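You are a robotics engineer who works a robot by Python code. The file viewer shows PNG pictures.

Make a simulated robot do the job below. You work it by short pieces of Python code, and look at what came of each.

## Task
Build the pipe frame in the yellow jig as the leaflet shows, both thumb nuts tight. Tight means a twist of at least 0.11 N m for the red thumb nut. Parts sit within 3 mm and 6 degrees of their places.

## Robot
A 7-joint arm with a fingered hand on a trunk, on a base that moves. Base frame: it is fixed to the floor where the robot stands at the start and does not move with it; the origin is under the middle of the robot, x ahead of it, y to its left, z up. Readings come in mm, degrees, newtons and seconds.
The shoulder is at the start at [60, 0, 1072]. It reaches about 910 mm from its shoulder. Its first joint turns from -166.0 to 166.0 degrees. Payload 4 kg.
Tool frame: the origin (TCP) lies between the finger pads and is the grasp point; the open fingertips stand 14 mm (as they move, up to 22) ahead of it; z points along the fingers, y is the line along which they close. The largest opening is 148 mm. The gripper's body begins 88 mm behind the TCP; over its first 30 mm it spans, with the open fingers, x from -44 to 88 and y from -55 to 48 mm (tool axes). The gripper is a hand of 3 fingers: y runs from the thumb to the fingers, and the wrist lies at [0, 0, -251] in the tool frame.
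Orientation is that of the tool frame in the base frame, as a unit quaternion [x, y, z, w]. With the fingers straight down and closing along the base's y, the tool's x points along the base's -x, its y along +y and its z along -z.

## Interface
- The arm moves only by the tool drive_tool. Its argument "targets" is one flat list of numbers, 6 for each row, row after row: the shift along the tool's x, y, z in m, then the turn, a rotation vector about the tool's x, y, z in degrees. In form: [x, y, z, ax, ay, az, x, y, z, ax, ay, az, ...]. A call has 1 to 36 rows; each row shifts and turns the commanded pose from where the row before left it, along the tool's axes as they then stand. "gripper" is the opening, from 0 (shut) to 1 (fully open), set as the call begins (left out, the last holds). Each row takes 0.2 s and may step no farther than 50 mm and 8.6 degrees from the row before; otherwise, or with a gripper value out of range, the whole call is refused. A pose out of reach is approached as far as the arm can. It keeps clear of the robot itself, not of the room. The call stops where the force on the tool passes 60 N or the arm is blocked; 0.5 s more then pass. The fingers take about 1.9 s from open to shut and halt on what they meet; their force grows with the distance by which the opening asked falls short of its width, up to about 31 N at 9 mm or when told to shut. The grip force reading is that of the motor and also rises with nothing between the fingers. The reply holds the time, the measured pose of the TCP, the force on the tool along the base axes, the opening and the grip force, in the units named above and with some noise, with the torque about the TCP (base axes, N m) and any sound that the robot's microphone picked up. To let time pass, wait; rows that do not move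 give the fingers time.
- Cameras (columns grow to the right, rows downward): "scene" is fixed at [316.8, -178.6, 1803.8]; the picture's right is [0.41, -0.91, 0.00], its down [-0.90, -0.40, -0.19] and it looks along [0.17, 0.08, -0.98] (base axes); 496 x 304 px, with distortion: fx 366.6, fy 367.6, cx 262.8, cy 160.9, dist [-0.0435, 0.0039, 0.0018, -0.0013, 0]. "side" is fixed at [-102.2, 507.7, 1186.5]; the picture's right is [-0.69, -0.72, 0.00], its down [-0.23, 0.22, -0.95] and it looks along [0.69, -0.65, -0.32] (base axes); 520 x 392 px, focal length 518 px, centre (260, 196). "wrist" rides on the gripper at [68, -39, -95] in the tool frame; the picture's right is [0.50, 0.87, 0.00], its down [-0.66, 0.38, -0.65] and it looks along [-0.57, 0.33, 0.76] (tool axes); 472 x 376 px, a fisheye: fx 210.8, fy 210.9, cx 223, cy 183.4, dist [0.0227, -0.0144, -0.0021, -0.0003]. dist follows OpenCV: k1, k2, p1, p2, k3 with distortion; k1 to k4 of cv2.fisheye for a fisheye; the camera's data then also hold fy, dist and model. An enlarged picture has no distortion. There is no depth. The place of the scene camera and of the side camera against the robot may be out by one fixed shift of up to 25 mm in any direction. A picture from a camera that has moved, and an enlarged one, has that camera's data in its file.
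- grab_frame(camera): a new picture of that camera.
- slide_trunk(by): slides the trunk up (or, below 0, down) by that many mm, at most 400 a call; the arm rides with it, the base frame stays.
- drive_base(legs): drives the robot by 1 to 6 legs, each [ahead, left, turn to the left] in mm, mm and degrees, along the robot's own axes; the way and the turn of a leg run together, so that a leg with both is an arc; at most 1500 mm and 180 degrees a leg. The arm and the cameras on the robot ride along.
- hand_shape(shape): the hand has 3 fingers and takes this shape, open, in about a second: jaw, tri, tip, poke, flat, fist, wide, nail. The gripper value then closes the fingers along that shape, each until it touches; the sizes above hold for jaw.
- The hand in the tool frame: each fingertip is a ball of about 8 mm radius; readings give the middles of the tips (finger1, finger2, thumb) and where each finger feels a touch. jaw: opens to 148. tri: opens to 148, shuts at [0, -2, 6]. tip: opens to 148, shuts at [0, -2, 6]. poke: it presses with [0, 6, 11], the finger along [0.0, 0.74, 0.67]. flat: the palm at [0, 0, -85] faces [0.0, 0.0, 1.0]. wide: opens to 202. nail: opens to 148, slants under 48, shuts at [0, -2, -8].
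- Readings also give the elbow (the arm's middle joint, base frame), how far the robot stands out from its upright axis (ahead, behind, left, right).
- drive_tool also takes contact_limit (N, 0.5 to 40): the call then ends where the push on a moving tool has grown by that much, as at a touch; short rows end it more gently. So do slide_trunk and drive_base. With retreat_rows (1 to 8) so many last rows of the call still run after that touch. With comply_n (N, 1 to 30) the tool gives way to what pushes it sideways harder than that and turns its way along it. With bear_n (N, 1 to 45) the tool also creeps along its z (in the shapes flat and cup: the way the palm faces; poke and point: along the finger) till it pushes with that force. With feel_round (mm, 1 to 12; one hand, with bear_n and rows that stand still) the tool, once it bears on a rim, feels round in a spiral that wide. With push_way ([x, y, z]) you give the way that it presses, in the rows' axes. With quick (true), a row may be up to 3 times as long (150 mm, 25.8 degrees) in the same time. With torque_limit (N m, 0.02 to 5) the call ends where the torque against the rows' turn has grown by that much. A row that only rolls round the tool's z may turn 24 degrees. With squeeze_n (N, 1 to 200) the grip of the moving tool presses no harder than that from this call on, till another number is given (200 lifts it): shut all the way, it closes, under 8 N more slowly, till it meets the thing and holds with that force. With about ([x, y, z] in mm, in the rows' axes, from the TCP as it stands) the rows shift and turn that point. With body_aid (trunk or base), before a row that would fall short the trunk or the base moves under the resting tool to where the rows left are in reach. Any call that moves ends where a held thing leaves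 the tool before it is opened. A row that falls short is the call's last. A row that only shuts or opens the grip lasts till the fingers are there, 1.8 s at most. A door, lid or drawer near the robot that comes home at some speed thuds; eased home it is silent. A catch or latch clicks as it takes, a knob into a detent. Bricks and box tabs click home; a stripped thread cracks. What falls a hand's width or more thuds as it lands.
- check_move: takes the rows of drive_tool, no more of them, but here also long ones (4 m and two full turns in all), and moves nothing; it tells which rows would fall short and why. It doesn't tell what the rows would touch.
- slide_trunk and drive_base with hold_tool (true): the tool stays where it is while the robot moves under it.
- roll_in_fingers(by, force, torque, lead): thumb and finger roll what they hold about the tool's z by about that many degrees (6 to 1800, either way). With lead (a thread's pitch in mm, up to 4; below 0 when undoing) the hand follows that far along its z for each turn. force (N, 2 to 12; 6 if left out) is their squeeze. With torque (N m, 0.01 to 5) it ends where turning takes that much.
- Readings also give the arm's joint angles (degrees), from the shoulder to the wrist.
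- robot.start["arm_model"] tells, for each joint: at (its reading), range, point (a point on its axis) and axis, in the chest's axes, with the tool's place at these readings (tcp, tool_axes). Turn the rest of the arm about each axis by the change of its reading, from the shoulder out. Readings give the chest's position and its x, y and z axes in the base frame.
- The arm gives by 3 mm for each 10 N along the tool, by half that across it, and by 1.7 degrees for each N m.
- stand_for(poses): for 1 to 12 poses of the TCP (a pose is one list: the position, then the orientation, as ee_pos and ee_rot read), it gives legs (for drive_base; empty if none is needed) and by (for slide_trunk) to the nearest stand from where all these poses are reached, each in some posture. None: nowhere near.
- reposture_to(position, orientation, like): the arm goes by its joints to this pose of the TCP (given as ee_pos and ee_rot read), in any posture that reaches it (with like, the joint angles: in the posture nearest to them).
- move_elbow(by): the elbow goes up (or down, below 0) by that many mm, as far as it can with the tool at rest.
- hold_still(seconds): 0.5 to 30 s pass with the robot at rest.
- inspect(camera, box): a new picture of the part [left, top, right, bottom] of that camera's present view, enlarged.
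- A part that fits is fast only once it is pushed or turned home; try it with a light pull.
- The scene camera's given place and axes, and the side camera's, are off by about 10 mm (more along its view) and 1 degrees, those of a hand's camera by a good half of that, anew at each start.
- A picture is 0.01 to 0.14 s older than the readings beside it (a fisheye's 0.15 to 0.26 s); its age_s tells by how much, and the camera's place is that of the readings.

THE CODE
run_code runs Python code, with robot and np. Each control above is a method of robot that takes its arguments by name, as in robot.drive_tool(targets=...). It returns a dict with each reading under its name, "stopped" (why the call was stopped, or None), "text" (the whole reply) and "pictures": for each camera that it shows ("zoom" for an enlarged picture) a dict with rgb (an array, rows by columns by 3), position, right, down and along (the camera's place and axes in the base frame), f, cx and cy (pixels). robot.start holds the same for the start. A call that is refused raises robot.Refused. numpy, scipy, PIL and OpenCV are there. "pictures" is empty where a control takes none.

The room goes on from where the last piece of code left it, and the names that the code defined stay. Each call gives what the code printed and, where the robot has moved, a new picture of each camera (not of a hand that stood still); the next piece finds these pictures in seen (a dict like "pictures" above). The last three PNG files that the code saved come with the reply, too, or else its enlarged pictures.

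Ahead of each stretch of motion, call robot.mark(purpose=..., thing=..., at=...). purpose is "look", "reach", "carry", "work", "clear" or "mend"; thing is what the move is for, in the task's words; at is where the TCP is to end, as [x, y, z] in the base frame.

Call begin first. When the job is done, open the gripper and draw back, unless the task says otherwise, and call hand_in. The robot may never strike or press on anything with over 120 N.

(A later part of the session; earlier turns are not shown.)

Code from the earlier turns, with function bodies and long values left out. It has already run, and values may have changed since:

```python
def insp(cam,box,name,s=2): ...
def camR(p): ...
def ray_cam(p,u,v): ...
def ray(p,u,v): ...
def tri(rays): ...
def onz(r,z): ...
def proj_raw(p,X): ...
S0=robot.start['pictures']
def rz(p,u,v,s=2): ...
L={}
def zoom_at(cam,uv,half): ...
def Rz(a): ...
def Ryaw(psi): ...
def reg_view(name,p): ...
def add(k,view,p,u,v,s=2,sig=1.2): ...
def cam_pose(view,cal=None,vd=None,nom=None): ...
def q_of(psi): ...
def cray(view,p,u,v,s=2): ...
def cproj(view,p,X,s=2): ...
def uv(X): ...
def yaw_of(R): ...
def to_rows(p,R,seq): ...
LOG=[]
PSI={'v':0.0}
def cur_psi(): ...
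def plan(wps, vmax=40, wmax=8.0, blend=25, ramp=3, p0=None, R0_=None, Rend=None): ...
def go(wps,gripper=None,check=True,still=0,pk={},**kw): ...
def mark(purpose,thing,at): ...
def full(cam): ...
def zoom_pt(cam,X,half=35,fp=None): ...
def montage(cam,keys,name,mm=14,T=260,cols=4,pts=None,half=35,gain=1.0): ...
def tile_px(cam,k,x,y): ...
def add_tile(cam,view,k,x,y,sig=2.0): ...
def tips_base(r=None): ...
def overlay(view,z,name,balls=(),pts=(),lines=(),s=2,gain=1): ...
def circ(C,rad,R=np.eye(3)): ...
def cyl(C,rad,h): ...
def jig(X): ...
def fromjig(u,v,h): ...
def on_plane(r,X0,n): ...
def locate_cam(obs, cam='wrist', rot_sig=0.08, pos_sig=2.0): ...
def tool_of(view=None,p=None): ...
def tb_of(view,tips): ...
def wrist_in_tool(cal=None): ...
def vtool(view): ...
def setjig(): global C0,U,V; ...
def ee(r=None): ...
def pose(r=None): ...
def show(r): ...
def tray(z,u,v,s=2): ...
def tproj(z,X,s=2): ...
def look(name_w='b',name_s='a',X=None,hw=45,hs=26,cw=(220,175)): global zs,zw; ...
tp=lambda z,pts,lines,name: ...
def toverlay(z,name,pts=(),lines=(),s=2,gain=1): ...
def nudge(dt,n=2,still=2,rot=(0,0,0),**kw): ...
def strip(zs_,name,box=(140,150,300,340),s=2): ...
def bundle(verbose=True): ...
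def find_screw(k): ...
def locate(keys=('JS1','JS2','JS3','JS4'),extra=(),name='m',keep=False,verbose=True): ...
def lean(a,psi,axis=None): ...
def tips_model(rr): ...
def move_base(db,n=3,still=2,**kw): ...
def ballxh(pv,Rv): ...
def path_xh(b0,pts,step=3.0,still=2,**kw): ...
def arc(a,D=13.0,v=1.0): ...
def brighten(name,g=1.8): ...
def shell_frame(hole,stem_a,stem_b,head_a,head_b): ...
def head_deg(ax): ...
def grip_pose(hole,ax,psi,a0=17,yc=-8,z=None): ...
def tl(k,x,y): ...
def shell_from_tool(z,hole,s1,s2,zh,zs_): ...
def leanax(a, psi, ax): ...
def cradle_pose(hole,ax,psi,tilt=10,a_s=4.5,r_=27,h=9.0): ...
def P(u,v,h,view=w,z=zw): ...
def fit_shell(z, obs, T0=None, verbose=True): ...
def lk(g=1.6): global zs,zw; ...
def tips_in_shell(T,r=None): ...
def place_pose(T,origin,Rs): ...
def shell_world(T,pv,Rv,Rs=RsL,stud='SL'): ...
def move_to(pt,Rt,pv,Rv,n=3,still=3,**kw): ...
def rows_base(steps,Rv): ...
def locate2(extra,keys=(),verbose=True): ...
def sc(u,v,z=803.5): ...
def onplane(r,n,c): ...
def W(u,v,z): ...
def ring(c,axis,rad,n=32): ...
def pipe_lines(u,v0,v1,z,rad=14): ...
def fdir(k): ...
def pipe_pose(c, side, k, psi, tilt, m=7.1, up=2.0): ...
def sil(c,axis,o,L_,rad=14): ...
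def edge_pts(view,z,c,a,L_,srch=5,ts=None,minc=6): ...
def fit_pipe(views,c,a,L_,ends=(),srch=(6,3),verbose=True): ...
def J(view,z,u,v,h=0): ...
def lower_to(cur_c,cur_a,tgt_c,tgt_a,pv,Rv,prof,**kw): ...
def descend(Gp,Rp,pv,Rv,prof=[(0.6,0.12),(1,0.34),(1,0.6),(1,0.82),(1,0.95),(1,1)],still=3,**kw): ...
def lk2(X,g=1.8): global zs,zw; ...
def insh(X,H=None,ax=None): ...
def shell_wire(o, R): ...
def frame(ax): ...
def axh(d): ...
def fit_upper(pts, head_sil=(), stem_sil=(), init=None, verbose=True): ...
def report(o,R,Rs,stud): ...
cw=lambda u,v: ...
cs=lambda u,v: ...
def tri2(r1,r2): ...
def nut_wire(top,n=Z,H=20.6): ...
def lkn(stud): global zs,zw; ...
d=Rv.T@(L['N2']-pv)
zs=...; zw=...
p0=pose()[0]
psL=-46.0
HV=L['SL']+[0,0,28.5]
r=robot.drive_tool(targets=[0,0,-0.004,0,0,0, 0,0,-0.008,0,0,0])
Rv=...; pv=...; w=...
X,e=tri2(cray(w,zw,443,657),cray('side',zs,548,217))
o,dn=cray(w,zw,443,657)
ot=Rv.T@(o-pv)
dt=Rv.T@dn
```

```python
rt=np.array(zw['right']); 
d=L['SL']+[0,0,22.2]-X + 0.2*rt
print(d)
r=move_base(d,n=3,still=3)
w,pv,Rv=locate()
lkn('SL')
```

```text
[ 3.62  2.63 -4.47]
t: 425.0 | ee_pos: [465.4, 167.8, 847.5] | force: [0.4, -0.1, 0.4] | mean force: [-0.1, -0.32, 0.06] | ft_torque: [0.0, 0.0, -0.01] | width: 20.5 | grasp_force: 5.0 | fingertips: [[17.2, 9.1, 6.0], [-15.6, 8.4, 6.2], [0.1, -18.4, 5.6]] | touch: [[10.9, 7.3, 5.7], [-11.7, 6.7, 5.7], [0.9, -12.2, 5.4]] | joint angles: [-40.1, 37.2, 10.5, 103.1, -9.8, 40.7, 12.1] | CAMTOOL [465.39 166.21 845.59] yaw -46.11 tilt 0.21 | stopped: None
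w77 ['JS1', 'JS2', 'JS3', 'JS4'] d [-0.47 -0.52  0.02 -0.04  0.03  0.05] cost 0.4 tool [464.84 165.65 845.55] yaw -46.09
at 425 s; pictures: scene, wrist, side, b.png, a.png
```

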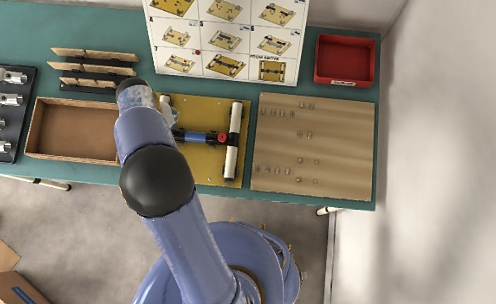

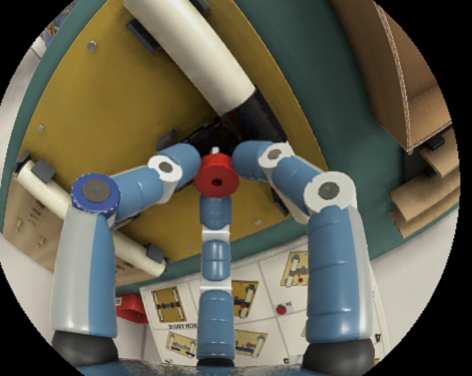

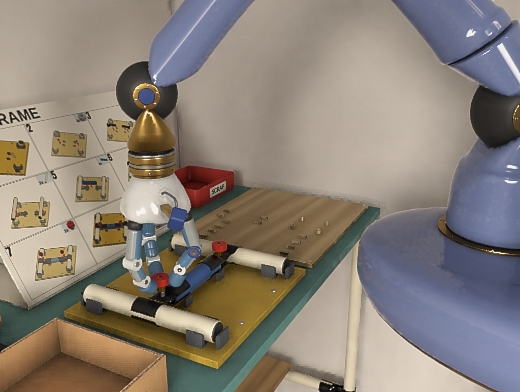

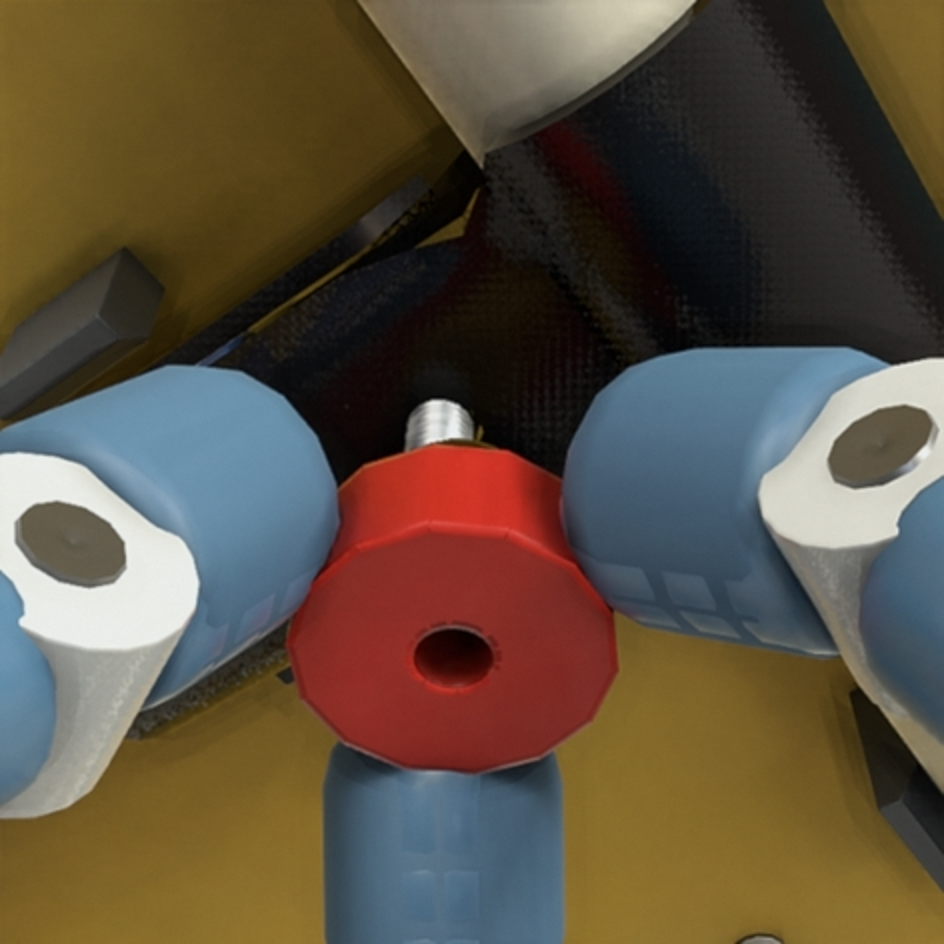

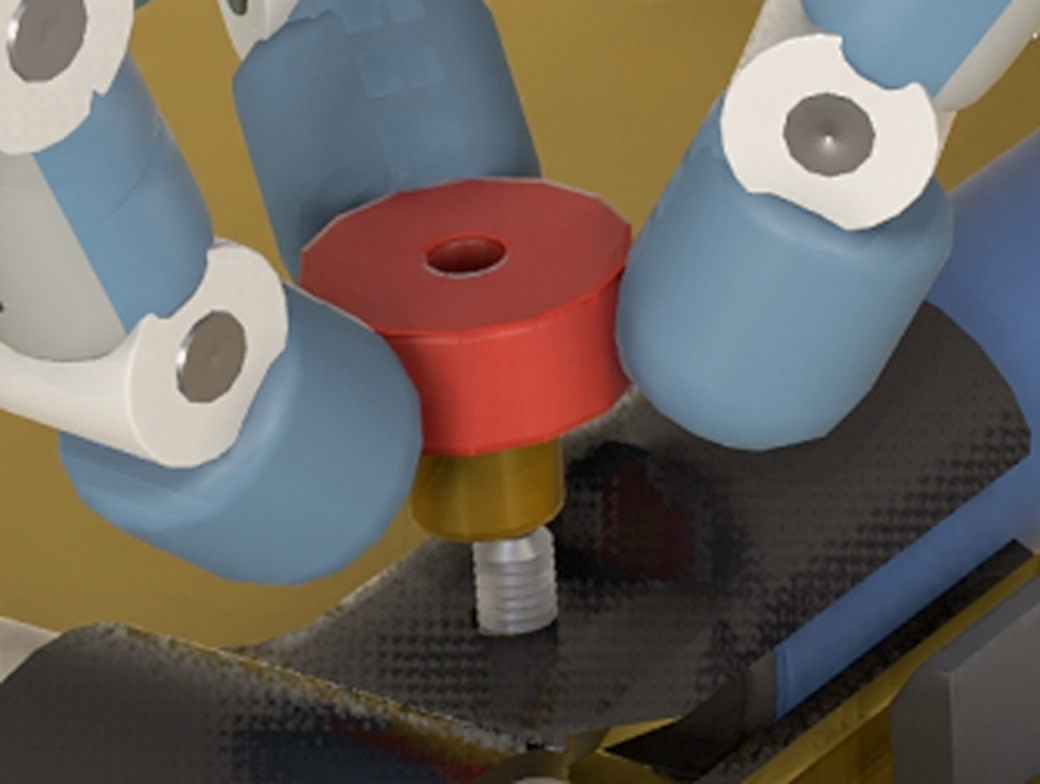

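```python
X,e=tri2(cray(w,zw,454,658.5),cray('side',zs,467,255))
print(X,e, X-L['SL'], Rv.T@(X-pv))
print('stud proj side',cproj('side',zs,L['SL']), 'wrist',cproj(w,zw,L['SL']), cproj(w,zw,L['SL']-[0,0,7.3]))
print('nut bottom proj side',cproj('side',zs,X-[0,0,21]),'wrist',cproj(w,zw,X-[0,0,21]))
overlay('side',zs,'a',lines=nut_wire(X,H=21),gain=1.3)
overlay(w,zw,'b',lines=nut_wire(X,H=21))
```

```text
[464.79 166.16 845.17] 0.0860865941495735 [ 1.57  1.5  23.02] [0.41 0.32 0.38]
stud proj side [513.61 530.4 ] wrist [437.19 471.  ] [439.78 424.56]
nut bottom proj side [483.27 505.82] wrist [458.91 495.21]
at 425 s; pictures: a.png, b.png
```

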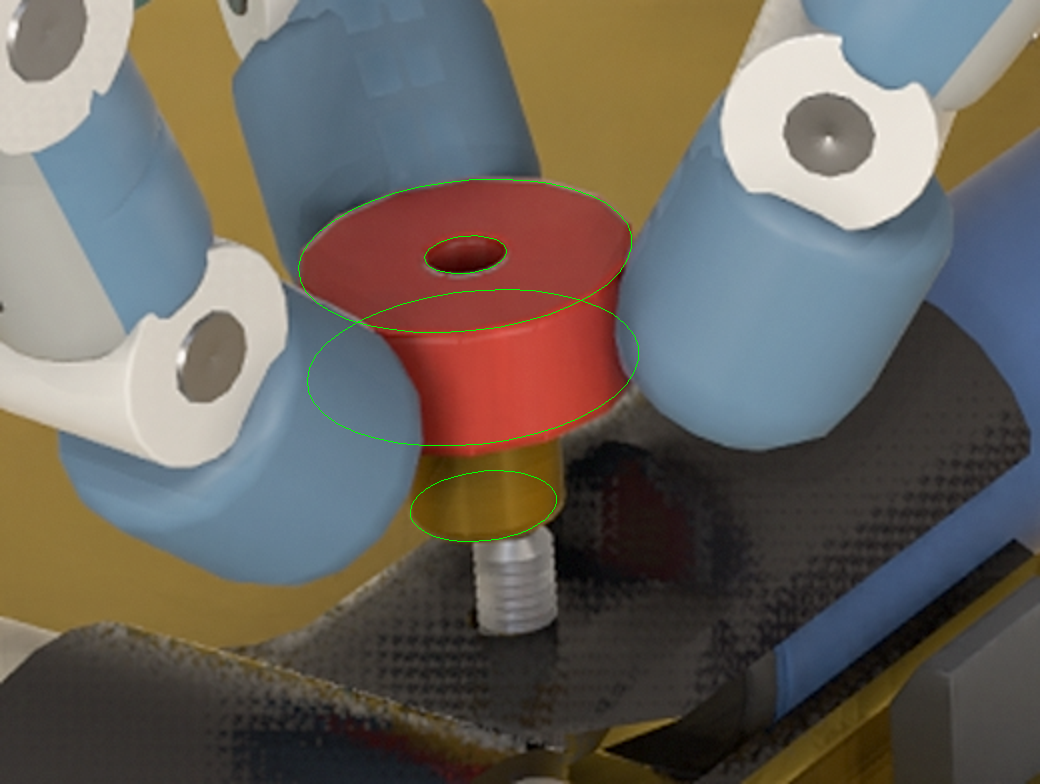

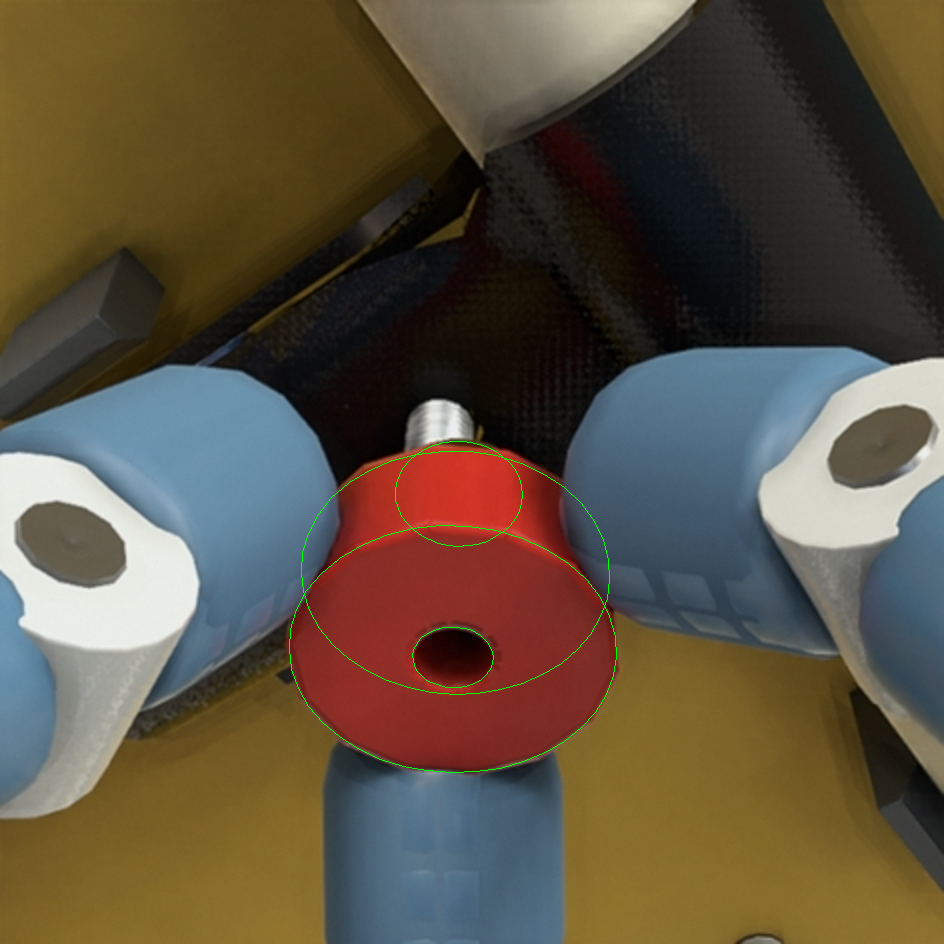

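```python
r=move_base([-1.45,-1.3,-0.9],n=2,still=3)
w,pv,Rv=locate()
lkn('SL')
```

```text
t: 426.2 | ee_pos: [465.0, 165.4, 845.5] | force: [0.1, -0.7, -0.5] | mean force: [-0.02, 0.39, -0.22] | ft_torque: [-0.01, 0.01, 0.01] | width: 20.5 | grasp_force: 5.0 | fingertips: [[16.1, 7.5, 6.4], [-15.6, 8.4, 6.2], [0.1, -18.4, 5.6]] | touch: [[10.6, 5.6, 6.0], [-9.0, 7.3, 5.9], [1.0, -12.1, 6.1]] | joint angles: [-40.1, 37.1, 10.5, 103.6, -9.9, 40.3, 12.1] | CAMTOOL [463.95 163.95 844.54] yaw -46.16 tilt 0.25 | stopped: None
w78 ['JS1', 'JS2', 'JS3', 'JS4'] d [-0.51  0.03  0.43 -0.   -0.02  0.02] cost 0.4 tool [463.45 164.02 844.96] yaw -46.13
at 426 s; pictures: scene, wrist, side, b.png, a.png
```

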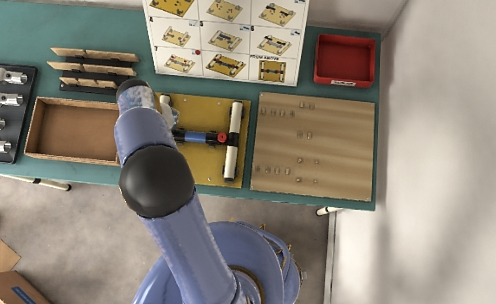

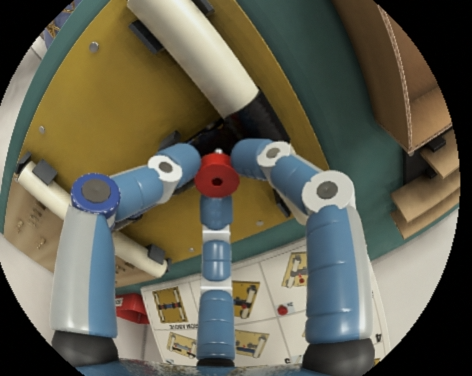

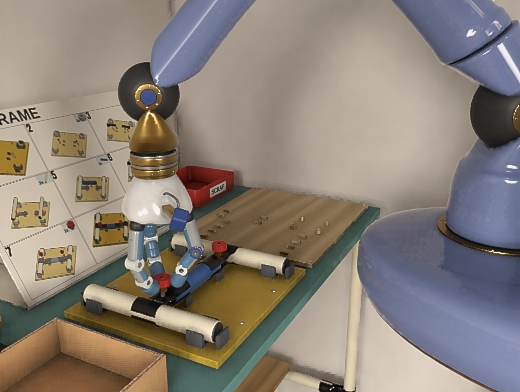

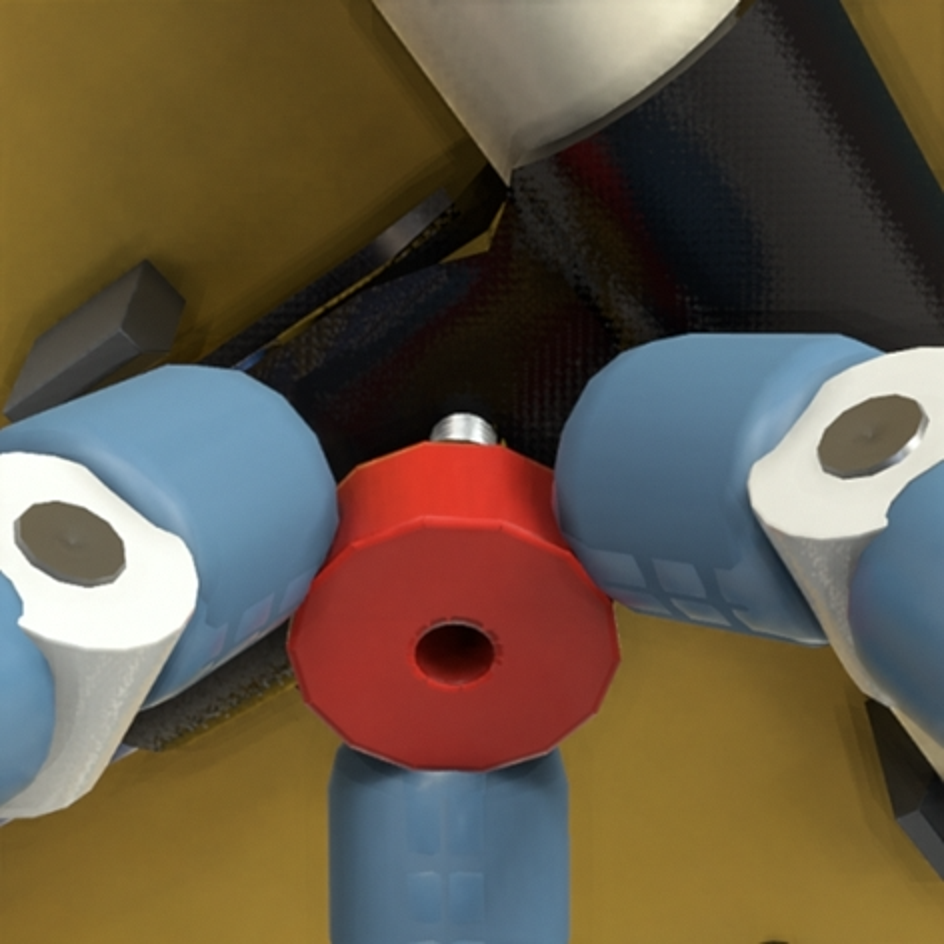

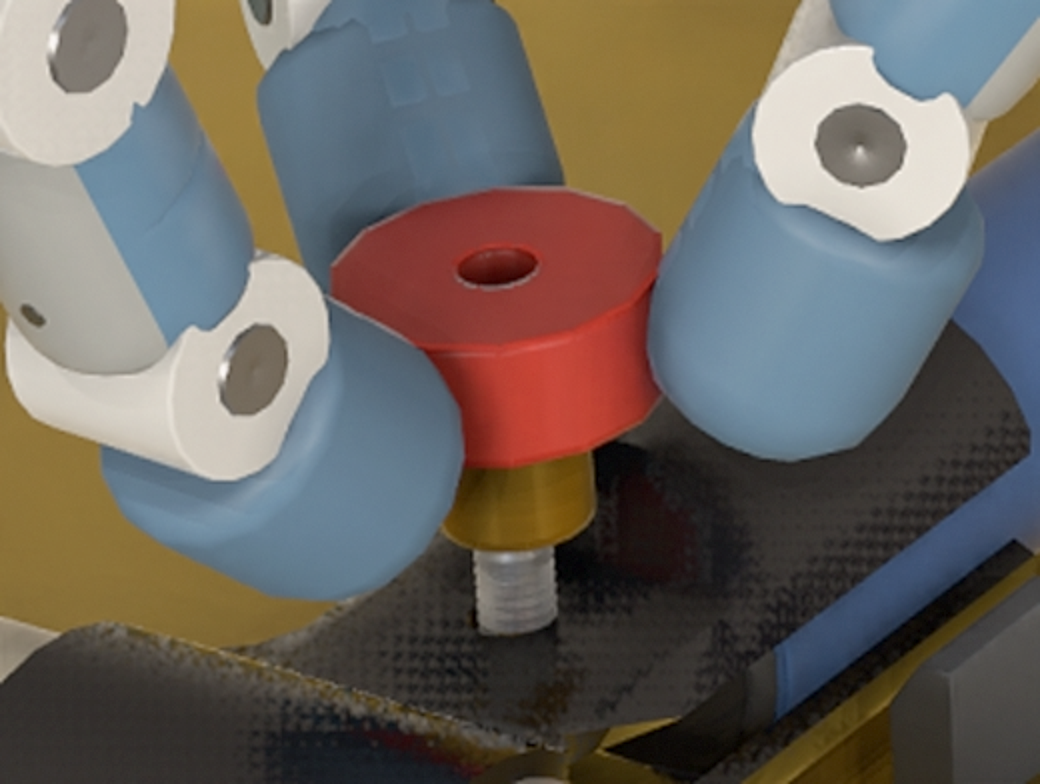

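```python
X,e=tri2(cray(w,zw,455,654),cray('side',zs,498,266))
print(X,e, X-L['SL'], Rv.T@(X-pv))
print('stud proj side',cproj('side',zs,L['SL']), 'wrist',cproj(w,zw,L['SL']), cproj(w,zw,L['SL']-[0,0,7.3]))
print('nut bottom proj side',cproj('side',zs,X-[0,0,21]),'wrist',cproj(w,zw,X-[0,0,21]))
overlay('side',zs,'a',lines=nut_wire(X,H=21),gain=1.3)
for r_ in LOG[-16:]: print(r_['t'], r_.get('stopped'), r_['ee_pos'])
```

```text
[463.16 164.63 844.33] 0.1325948391145471 [-0.05 -0.03 22.18] [0.65 0.22 0.64]
stud proj side [513.61 530.4 ] wrist [460.25 483.66] [461.95 436.85]
nut bottom proj side [513.38 516.49] wrist [459.44 491.25]
274.5 None [513.7, 23.5, 845.3]
276.0 None [512.5, 23.6, 840.3]
303.0 None [514.5, 22.6, 839.8]
364.7 None [514.4, 20.1, 835.7]
367.6 None [514.8, 22.6, 840.1]
405.4 the twist at the wrist rose to the torque asked for [514.5, 22.4, 837.5]
407.9 None [513.0, 23.1, 838.4]
409.3 None [513.0, 23.0, 837.9]
411.5 stopped in row 7: the torque grew by the amount asked; the commanded pose is now the measured one [514.2, 21.2, 839.2]
413.0 None [514.4, 21.3, 839.1]
415.7 None [516.1, -261.8, 831.7]
417.0 None [516.7, -263.0, 810.4]
418.2 None [516.6, -262.9, 810.4]
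423.7 None [460.5, 162.6, 849.9]
425.0 None [465.4, 167.8, 847.5]
426.2 None [465.0, 165.4, 845.5]
at 426 s; pictures: a.png
```

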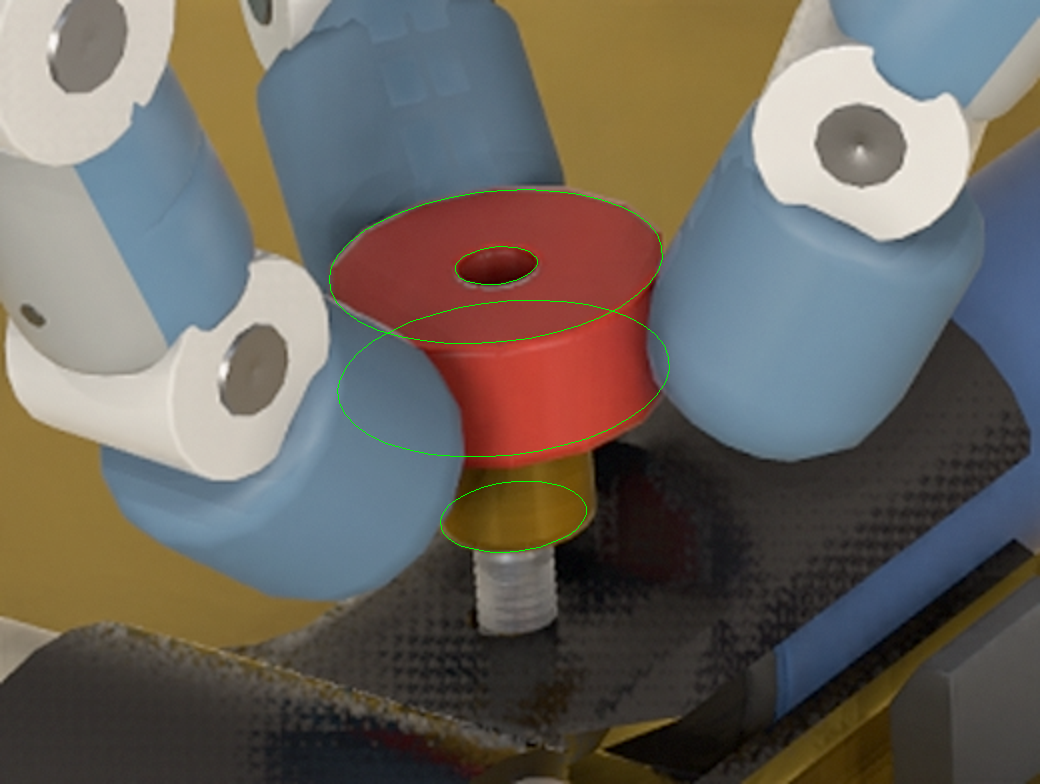

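```python
r=show(robot.drive_tool(targets=[0.0]*6*6,bear_n=2.5))
w,pv,Rv=locate()
lkn('SL')
```

```text
t: 427.5 | ee_pos: [464.8, 165.9, 841.5] | force: [0.1, -0.6, -0.1] | mean force: [-0.15, -0.19, 0.09] | ft_torque: [-0.04, 0.04, 0.02] | width: 21.8 | grasp_force: 5.2 | fingertips: [[16.9, 8.7, 5.1], [-15.6, 8.5, 4.6], [0.1, -18.4, 5.6]] | touch: [[11.3, 7.0, 4.9], [-11.0, 6.3, 5.0], [1.2, -12.4, 6.9]] | joint angles: [-40.2, 37.6, 10.3, 103.6, -10.0, 39.8, 12.2] | CAMTOOL [464.79 165.18 839.24] yaw -46.22 tilt 0.19 | stopped: None
w79 ['JS1', 'JS2', 'JS3', 'JS4'] d [-1.17 -0.84  2.43 -0.02  0.01  0.14] cost 3.1 tool [463.59 164.34 841.64] yaw -46.12
at 428 s; pictures: scene, wrist, side, b.png, a.png
```

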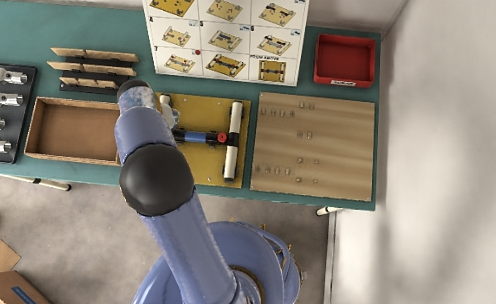

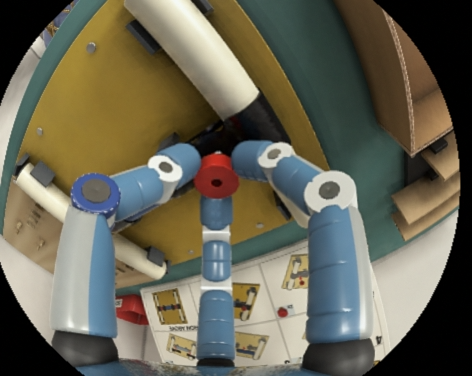

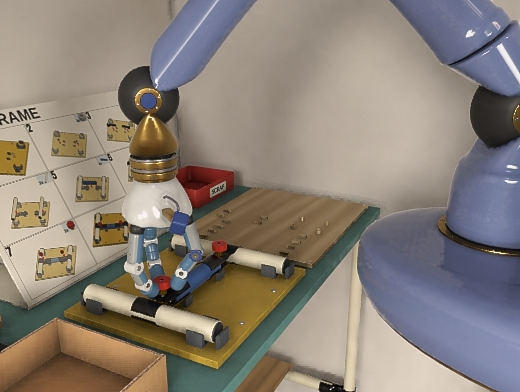

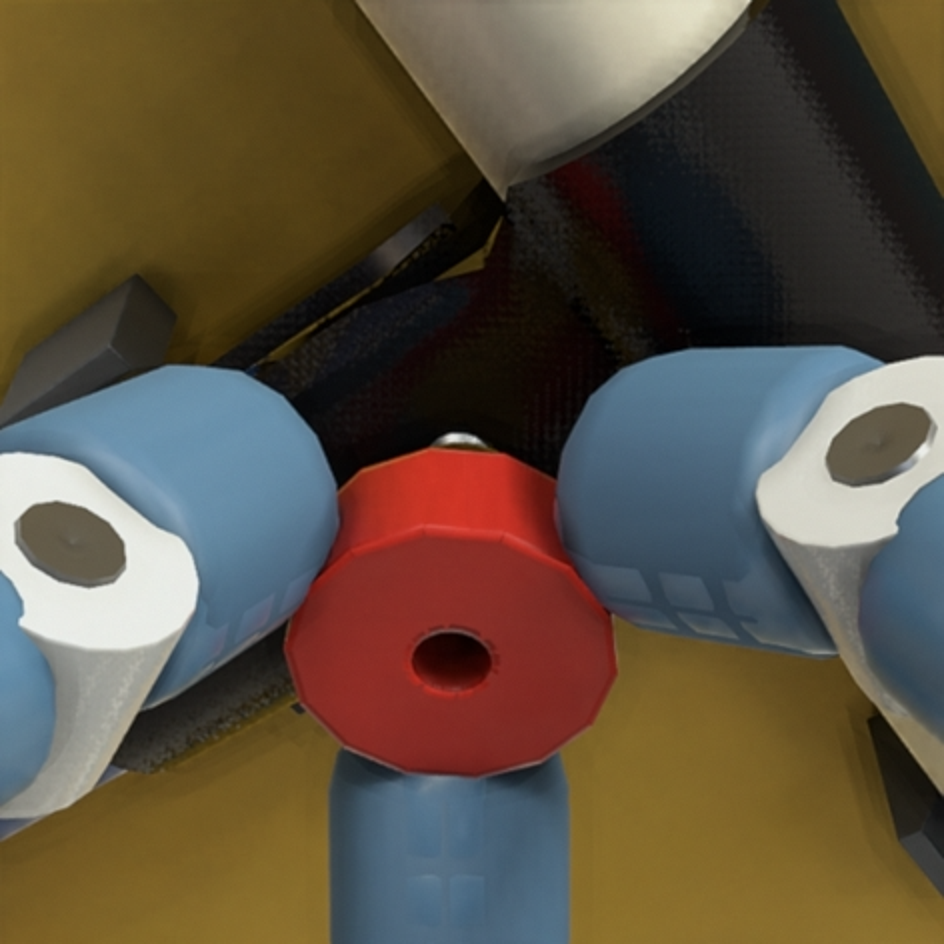

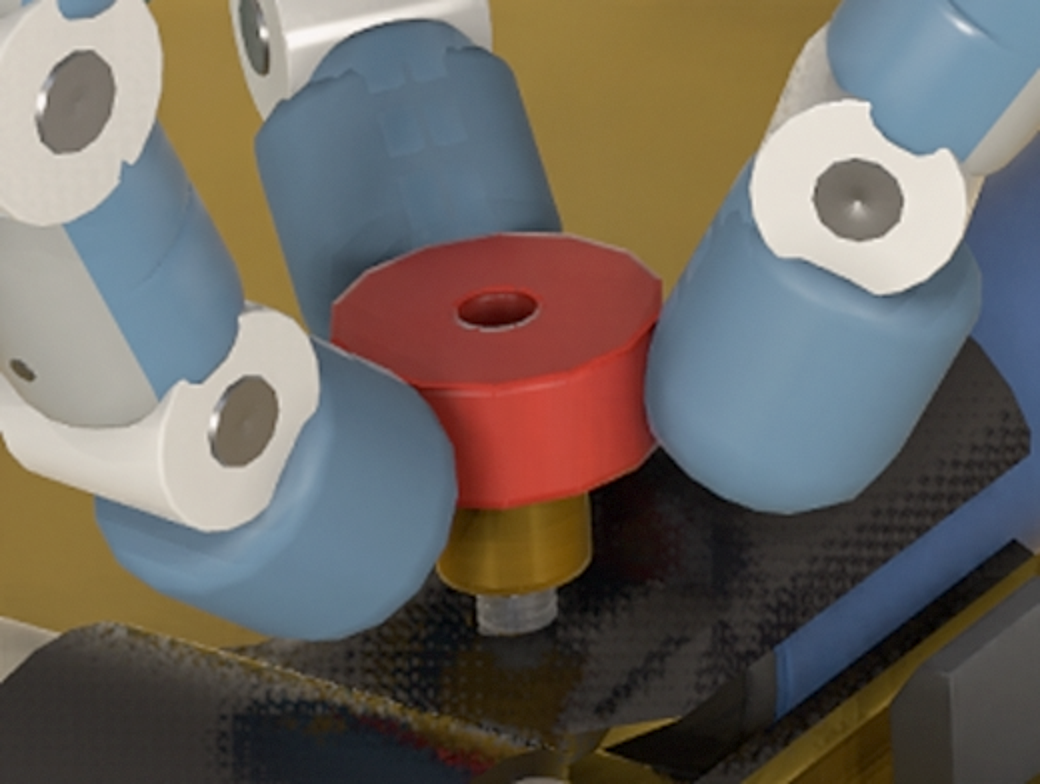

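```python
X,e=tri2(cray(w,zw,452,662),cray('side',zs,498,309))
print(X,e, X-L['SL'], Rv.T@(X-pv))
r=show(robot.drive_tool(targets=[0.0]*6*3,bear_n=2.0))
w,pv,Rv=locate()
lkn('SL')
```

```text
[464.64 164.13 840.06] 0.28789391844959683 [ 1.43 -0.53 17.91] [-0.87  0.62  1.59]
t: 428.3 | ee_pos: [464.8, 165.9, 841.0] | force: [-1.1, 0.2, 1.3] | mean force: [-0.3, -0.53, 2.06] | ft_torque: [0.0, 0.02, 0.0] | width: 21.8 | grasp_force: 5.1 | fingertips: [[16.9, 8.7, 5.1], [-15.6, 8.5, 4.6], [0.1, -18.4, 5.6]] | touch: [[11.2, 7.7, 5.5], [-11.1, 6.1, 4.9], [1.2, -12.2, 6.6]] | joint angles: [-40.2, 37.7, 10.3, 103.6, -10.0, 39.7, 12.2] | CAMTOOL [464.82 165.12 838.75] yaw -46.21 tilt 0.18 | stopped: None
w80 ['JS1', 'JS2', 'JS3', 'JS4'] d [-1.04 -0.88  1.15 -0.03  0.02  0.14] cost 1.9 tool [463.73 164.22 839.86] yaw -46.12
at 428 s; pictures: scene, wrist, side, b.png, a.png
```

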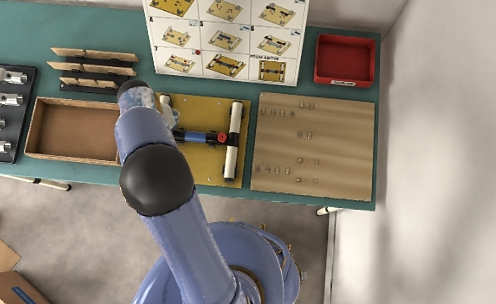

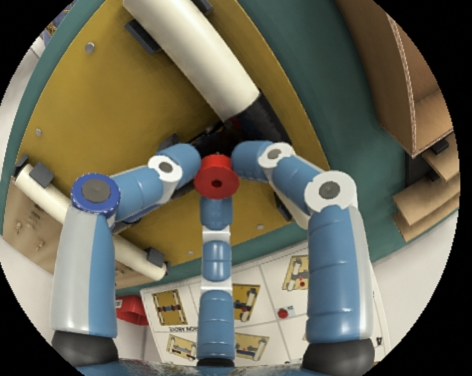

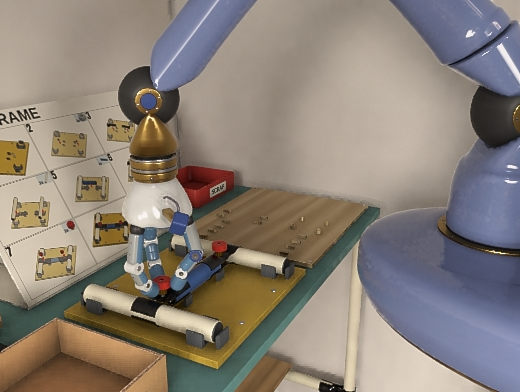

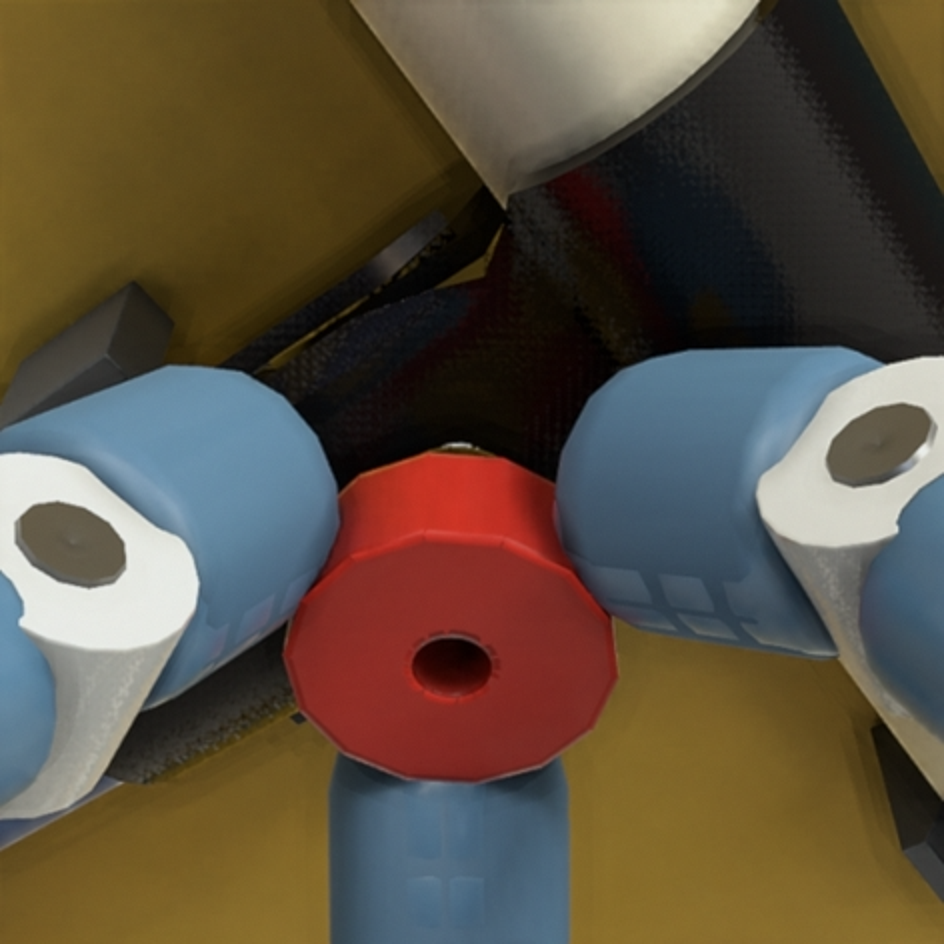

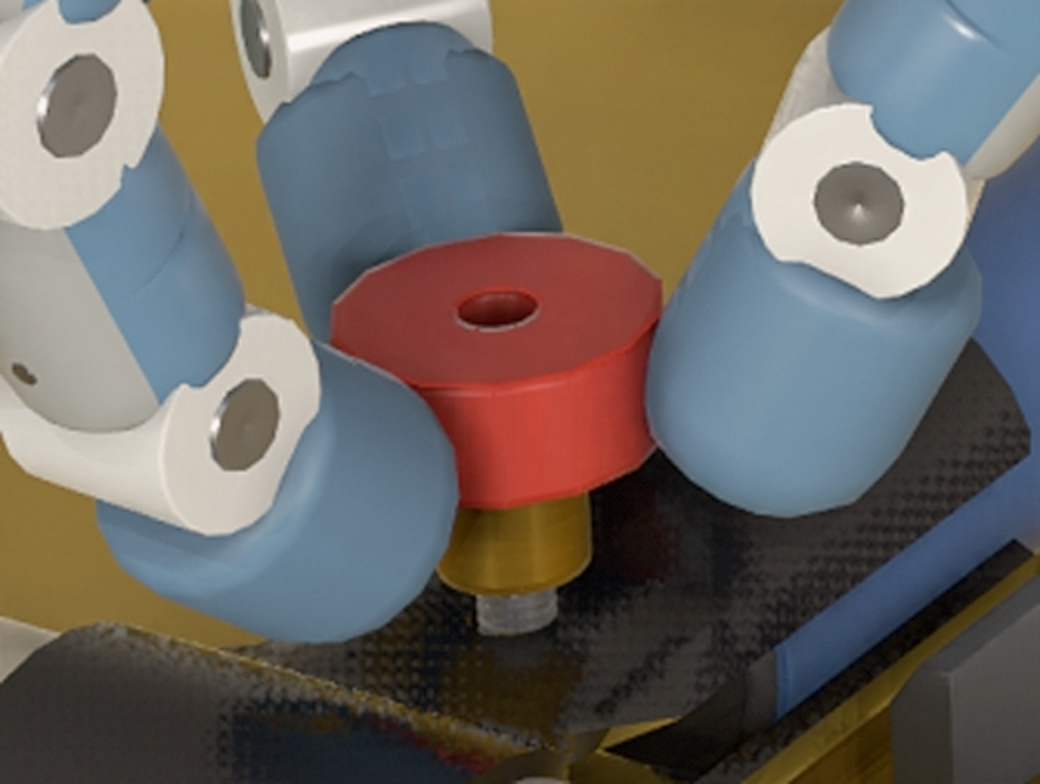

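```python
def nut_h(stud,u,v):
    o,d=cray('side',zs,u,v); s=L[stud]
    t=((s[:2]-o[:2])@d[:2])/(d[:2]@d[:2]); P=o+t*d
    return P-s
print(nut_h('SL',498,309))
mark('work','red thumb nut (left)',L['SL']+[0,0,16])
r=robot.roll_in_fingers(by=720,force=6,torque=0.06,lead=0.6)
show(r)
PSI['v']=yaw_of(pose()[1])
w,pv,Rv=locate()
lkn('SL')
```

```text
[ 0.02  0.03 18.57]
t: 468.3 | ee_pos: [464.3, 165.4, 840.0] | force: [0.4, -0.5, -0.4] | mean force: [0.17, -0.08, 0.01] | ft_torque: [-0.04, -0.01, 0.04] | width: 32.4 | grasp_force: 0.1 | fingertips: [[20.1, 11.1, 4.8], [-20.0, 12.3, 6.0], [0.2, -23.1, 6.1]] | joint angles: [-75.6, 43.5, -36.5, 103.4, 34.9, 45.1, 157.4] | fingers rolled: 720.0 | strokes: 5 | CAMTOOL [464.28 167.42 838.29] yaw 133.64 tilt 0.23 | stopped: None
w81 ['JS4'] d [ 0.09 -1.06  0.8   0.01 -0.11 -0.02] cost 1.0 tool [464.3  166.16 839.09] yaw 133.69
at 468 s; pictures: scene, wrist, side, b.png, a.png
```

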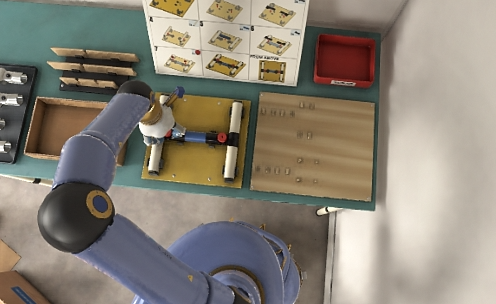

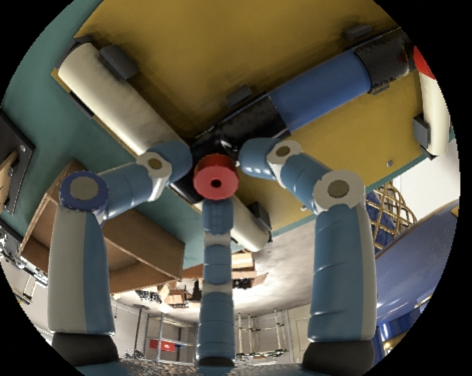

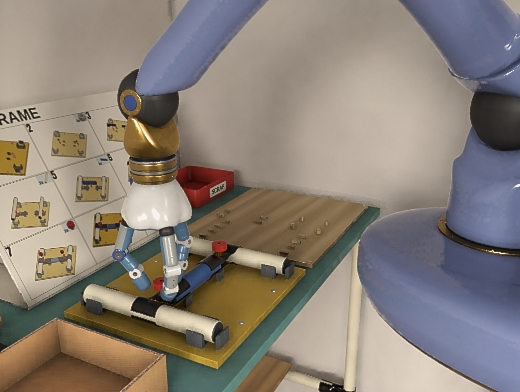

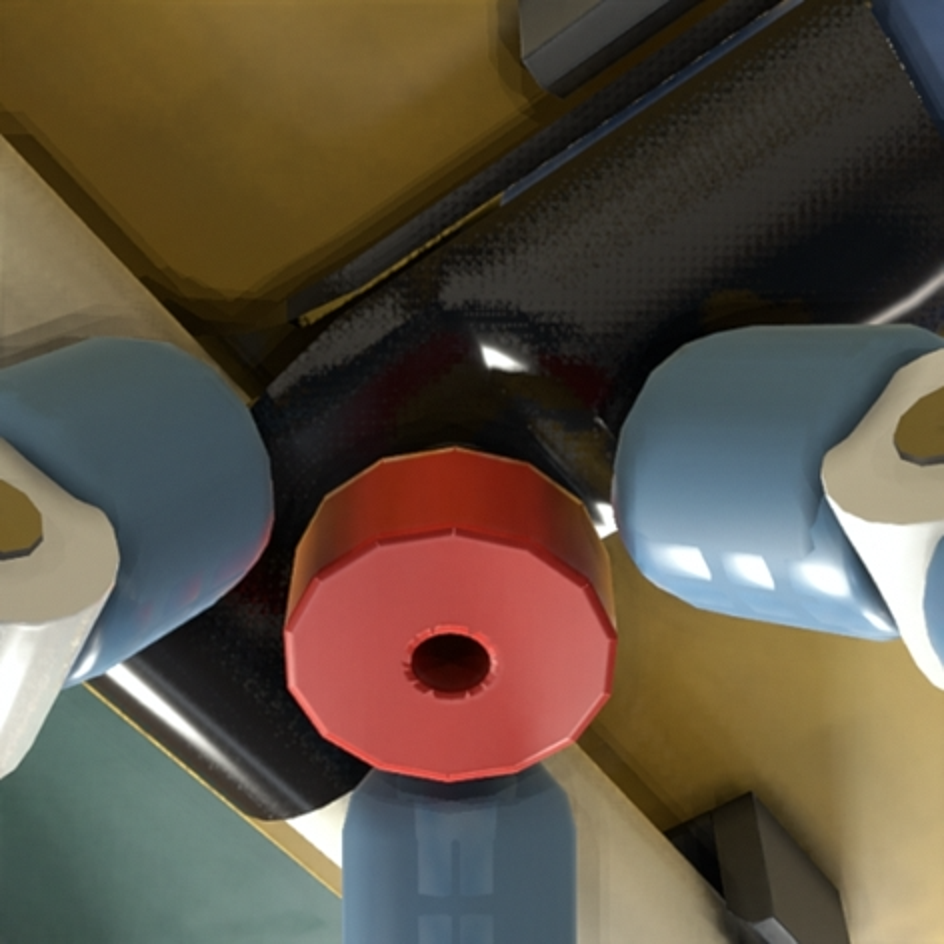

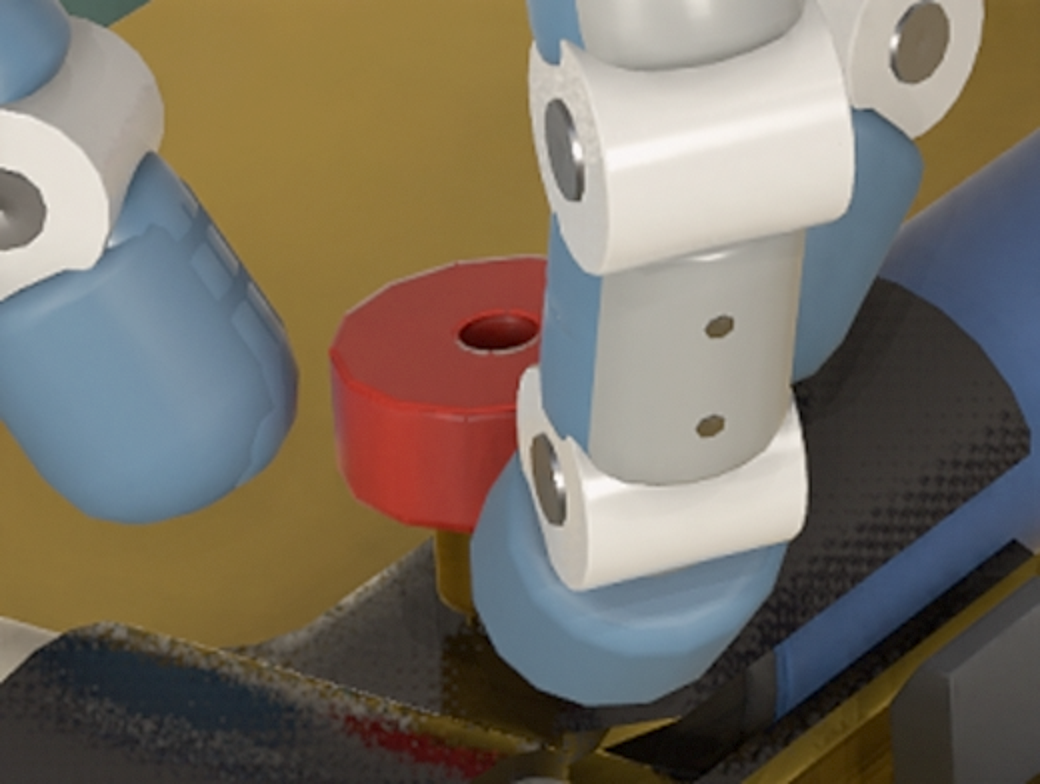

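```python
print(nut_h('SL',499,331))
rows=[0,0,0,0,0,-10]+[0,0,0,0,0,-23]*7+[0,0,0,0,0,-9]+[0]*12
r=show(robot.drive_tool(targets=[float(x) for x in rows]))
PSI['v']=yaw_of(pose()[1])
w,pv,Rv=locate()
lkn('SL')
print(Rv.T@(L['SL']+nut_h('SL',499,331)-pv))
```

```text
[ 0.04  0.06 16.74]
t: 470.6 | ee_pos: [465.1, 166.8, 838.5] | force: [0.2, -0.5, -0.2] | mean force: [-0.24, -0.05, 0.06] | ft_torque: [0.0, 0.01, 0.02] | width: 32.4 | grasp_force: 0.1 | fingertips: [[20.1, 11.1, 4.8], [-20.0, 12.3, 6.0], [0.2, -23.1, 6.1]] | joint angles: [-42.8, 37.9, 7.2, 103.2, -7.7, 39.5, 11.0] | CAMTOOL [464.51 165.2  836.47] yaw -46.56 tilt 0.47 | stopped: None
w82 ['JS1', 'JS2', 'JS3', 'JS4'] d [-0.52 -0.39  0.71  0.13  0.17 -0.29] cost 2.6 tool [464.06 164.44 837.35] yaw -46.88
[ 0.75 -0.4  -1.54]
at 471 s; pictures: scene, wrist, side, b.png, a.png
```

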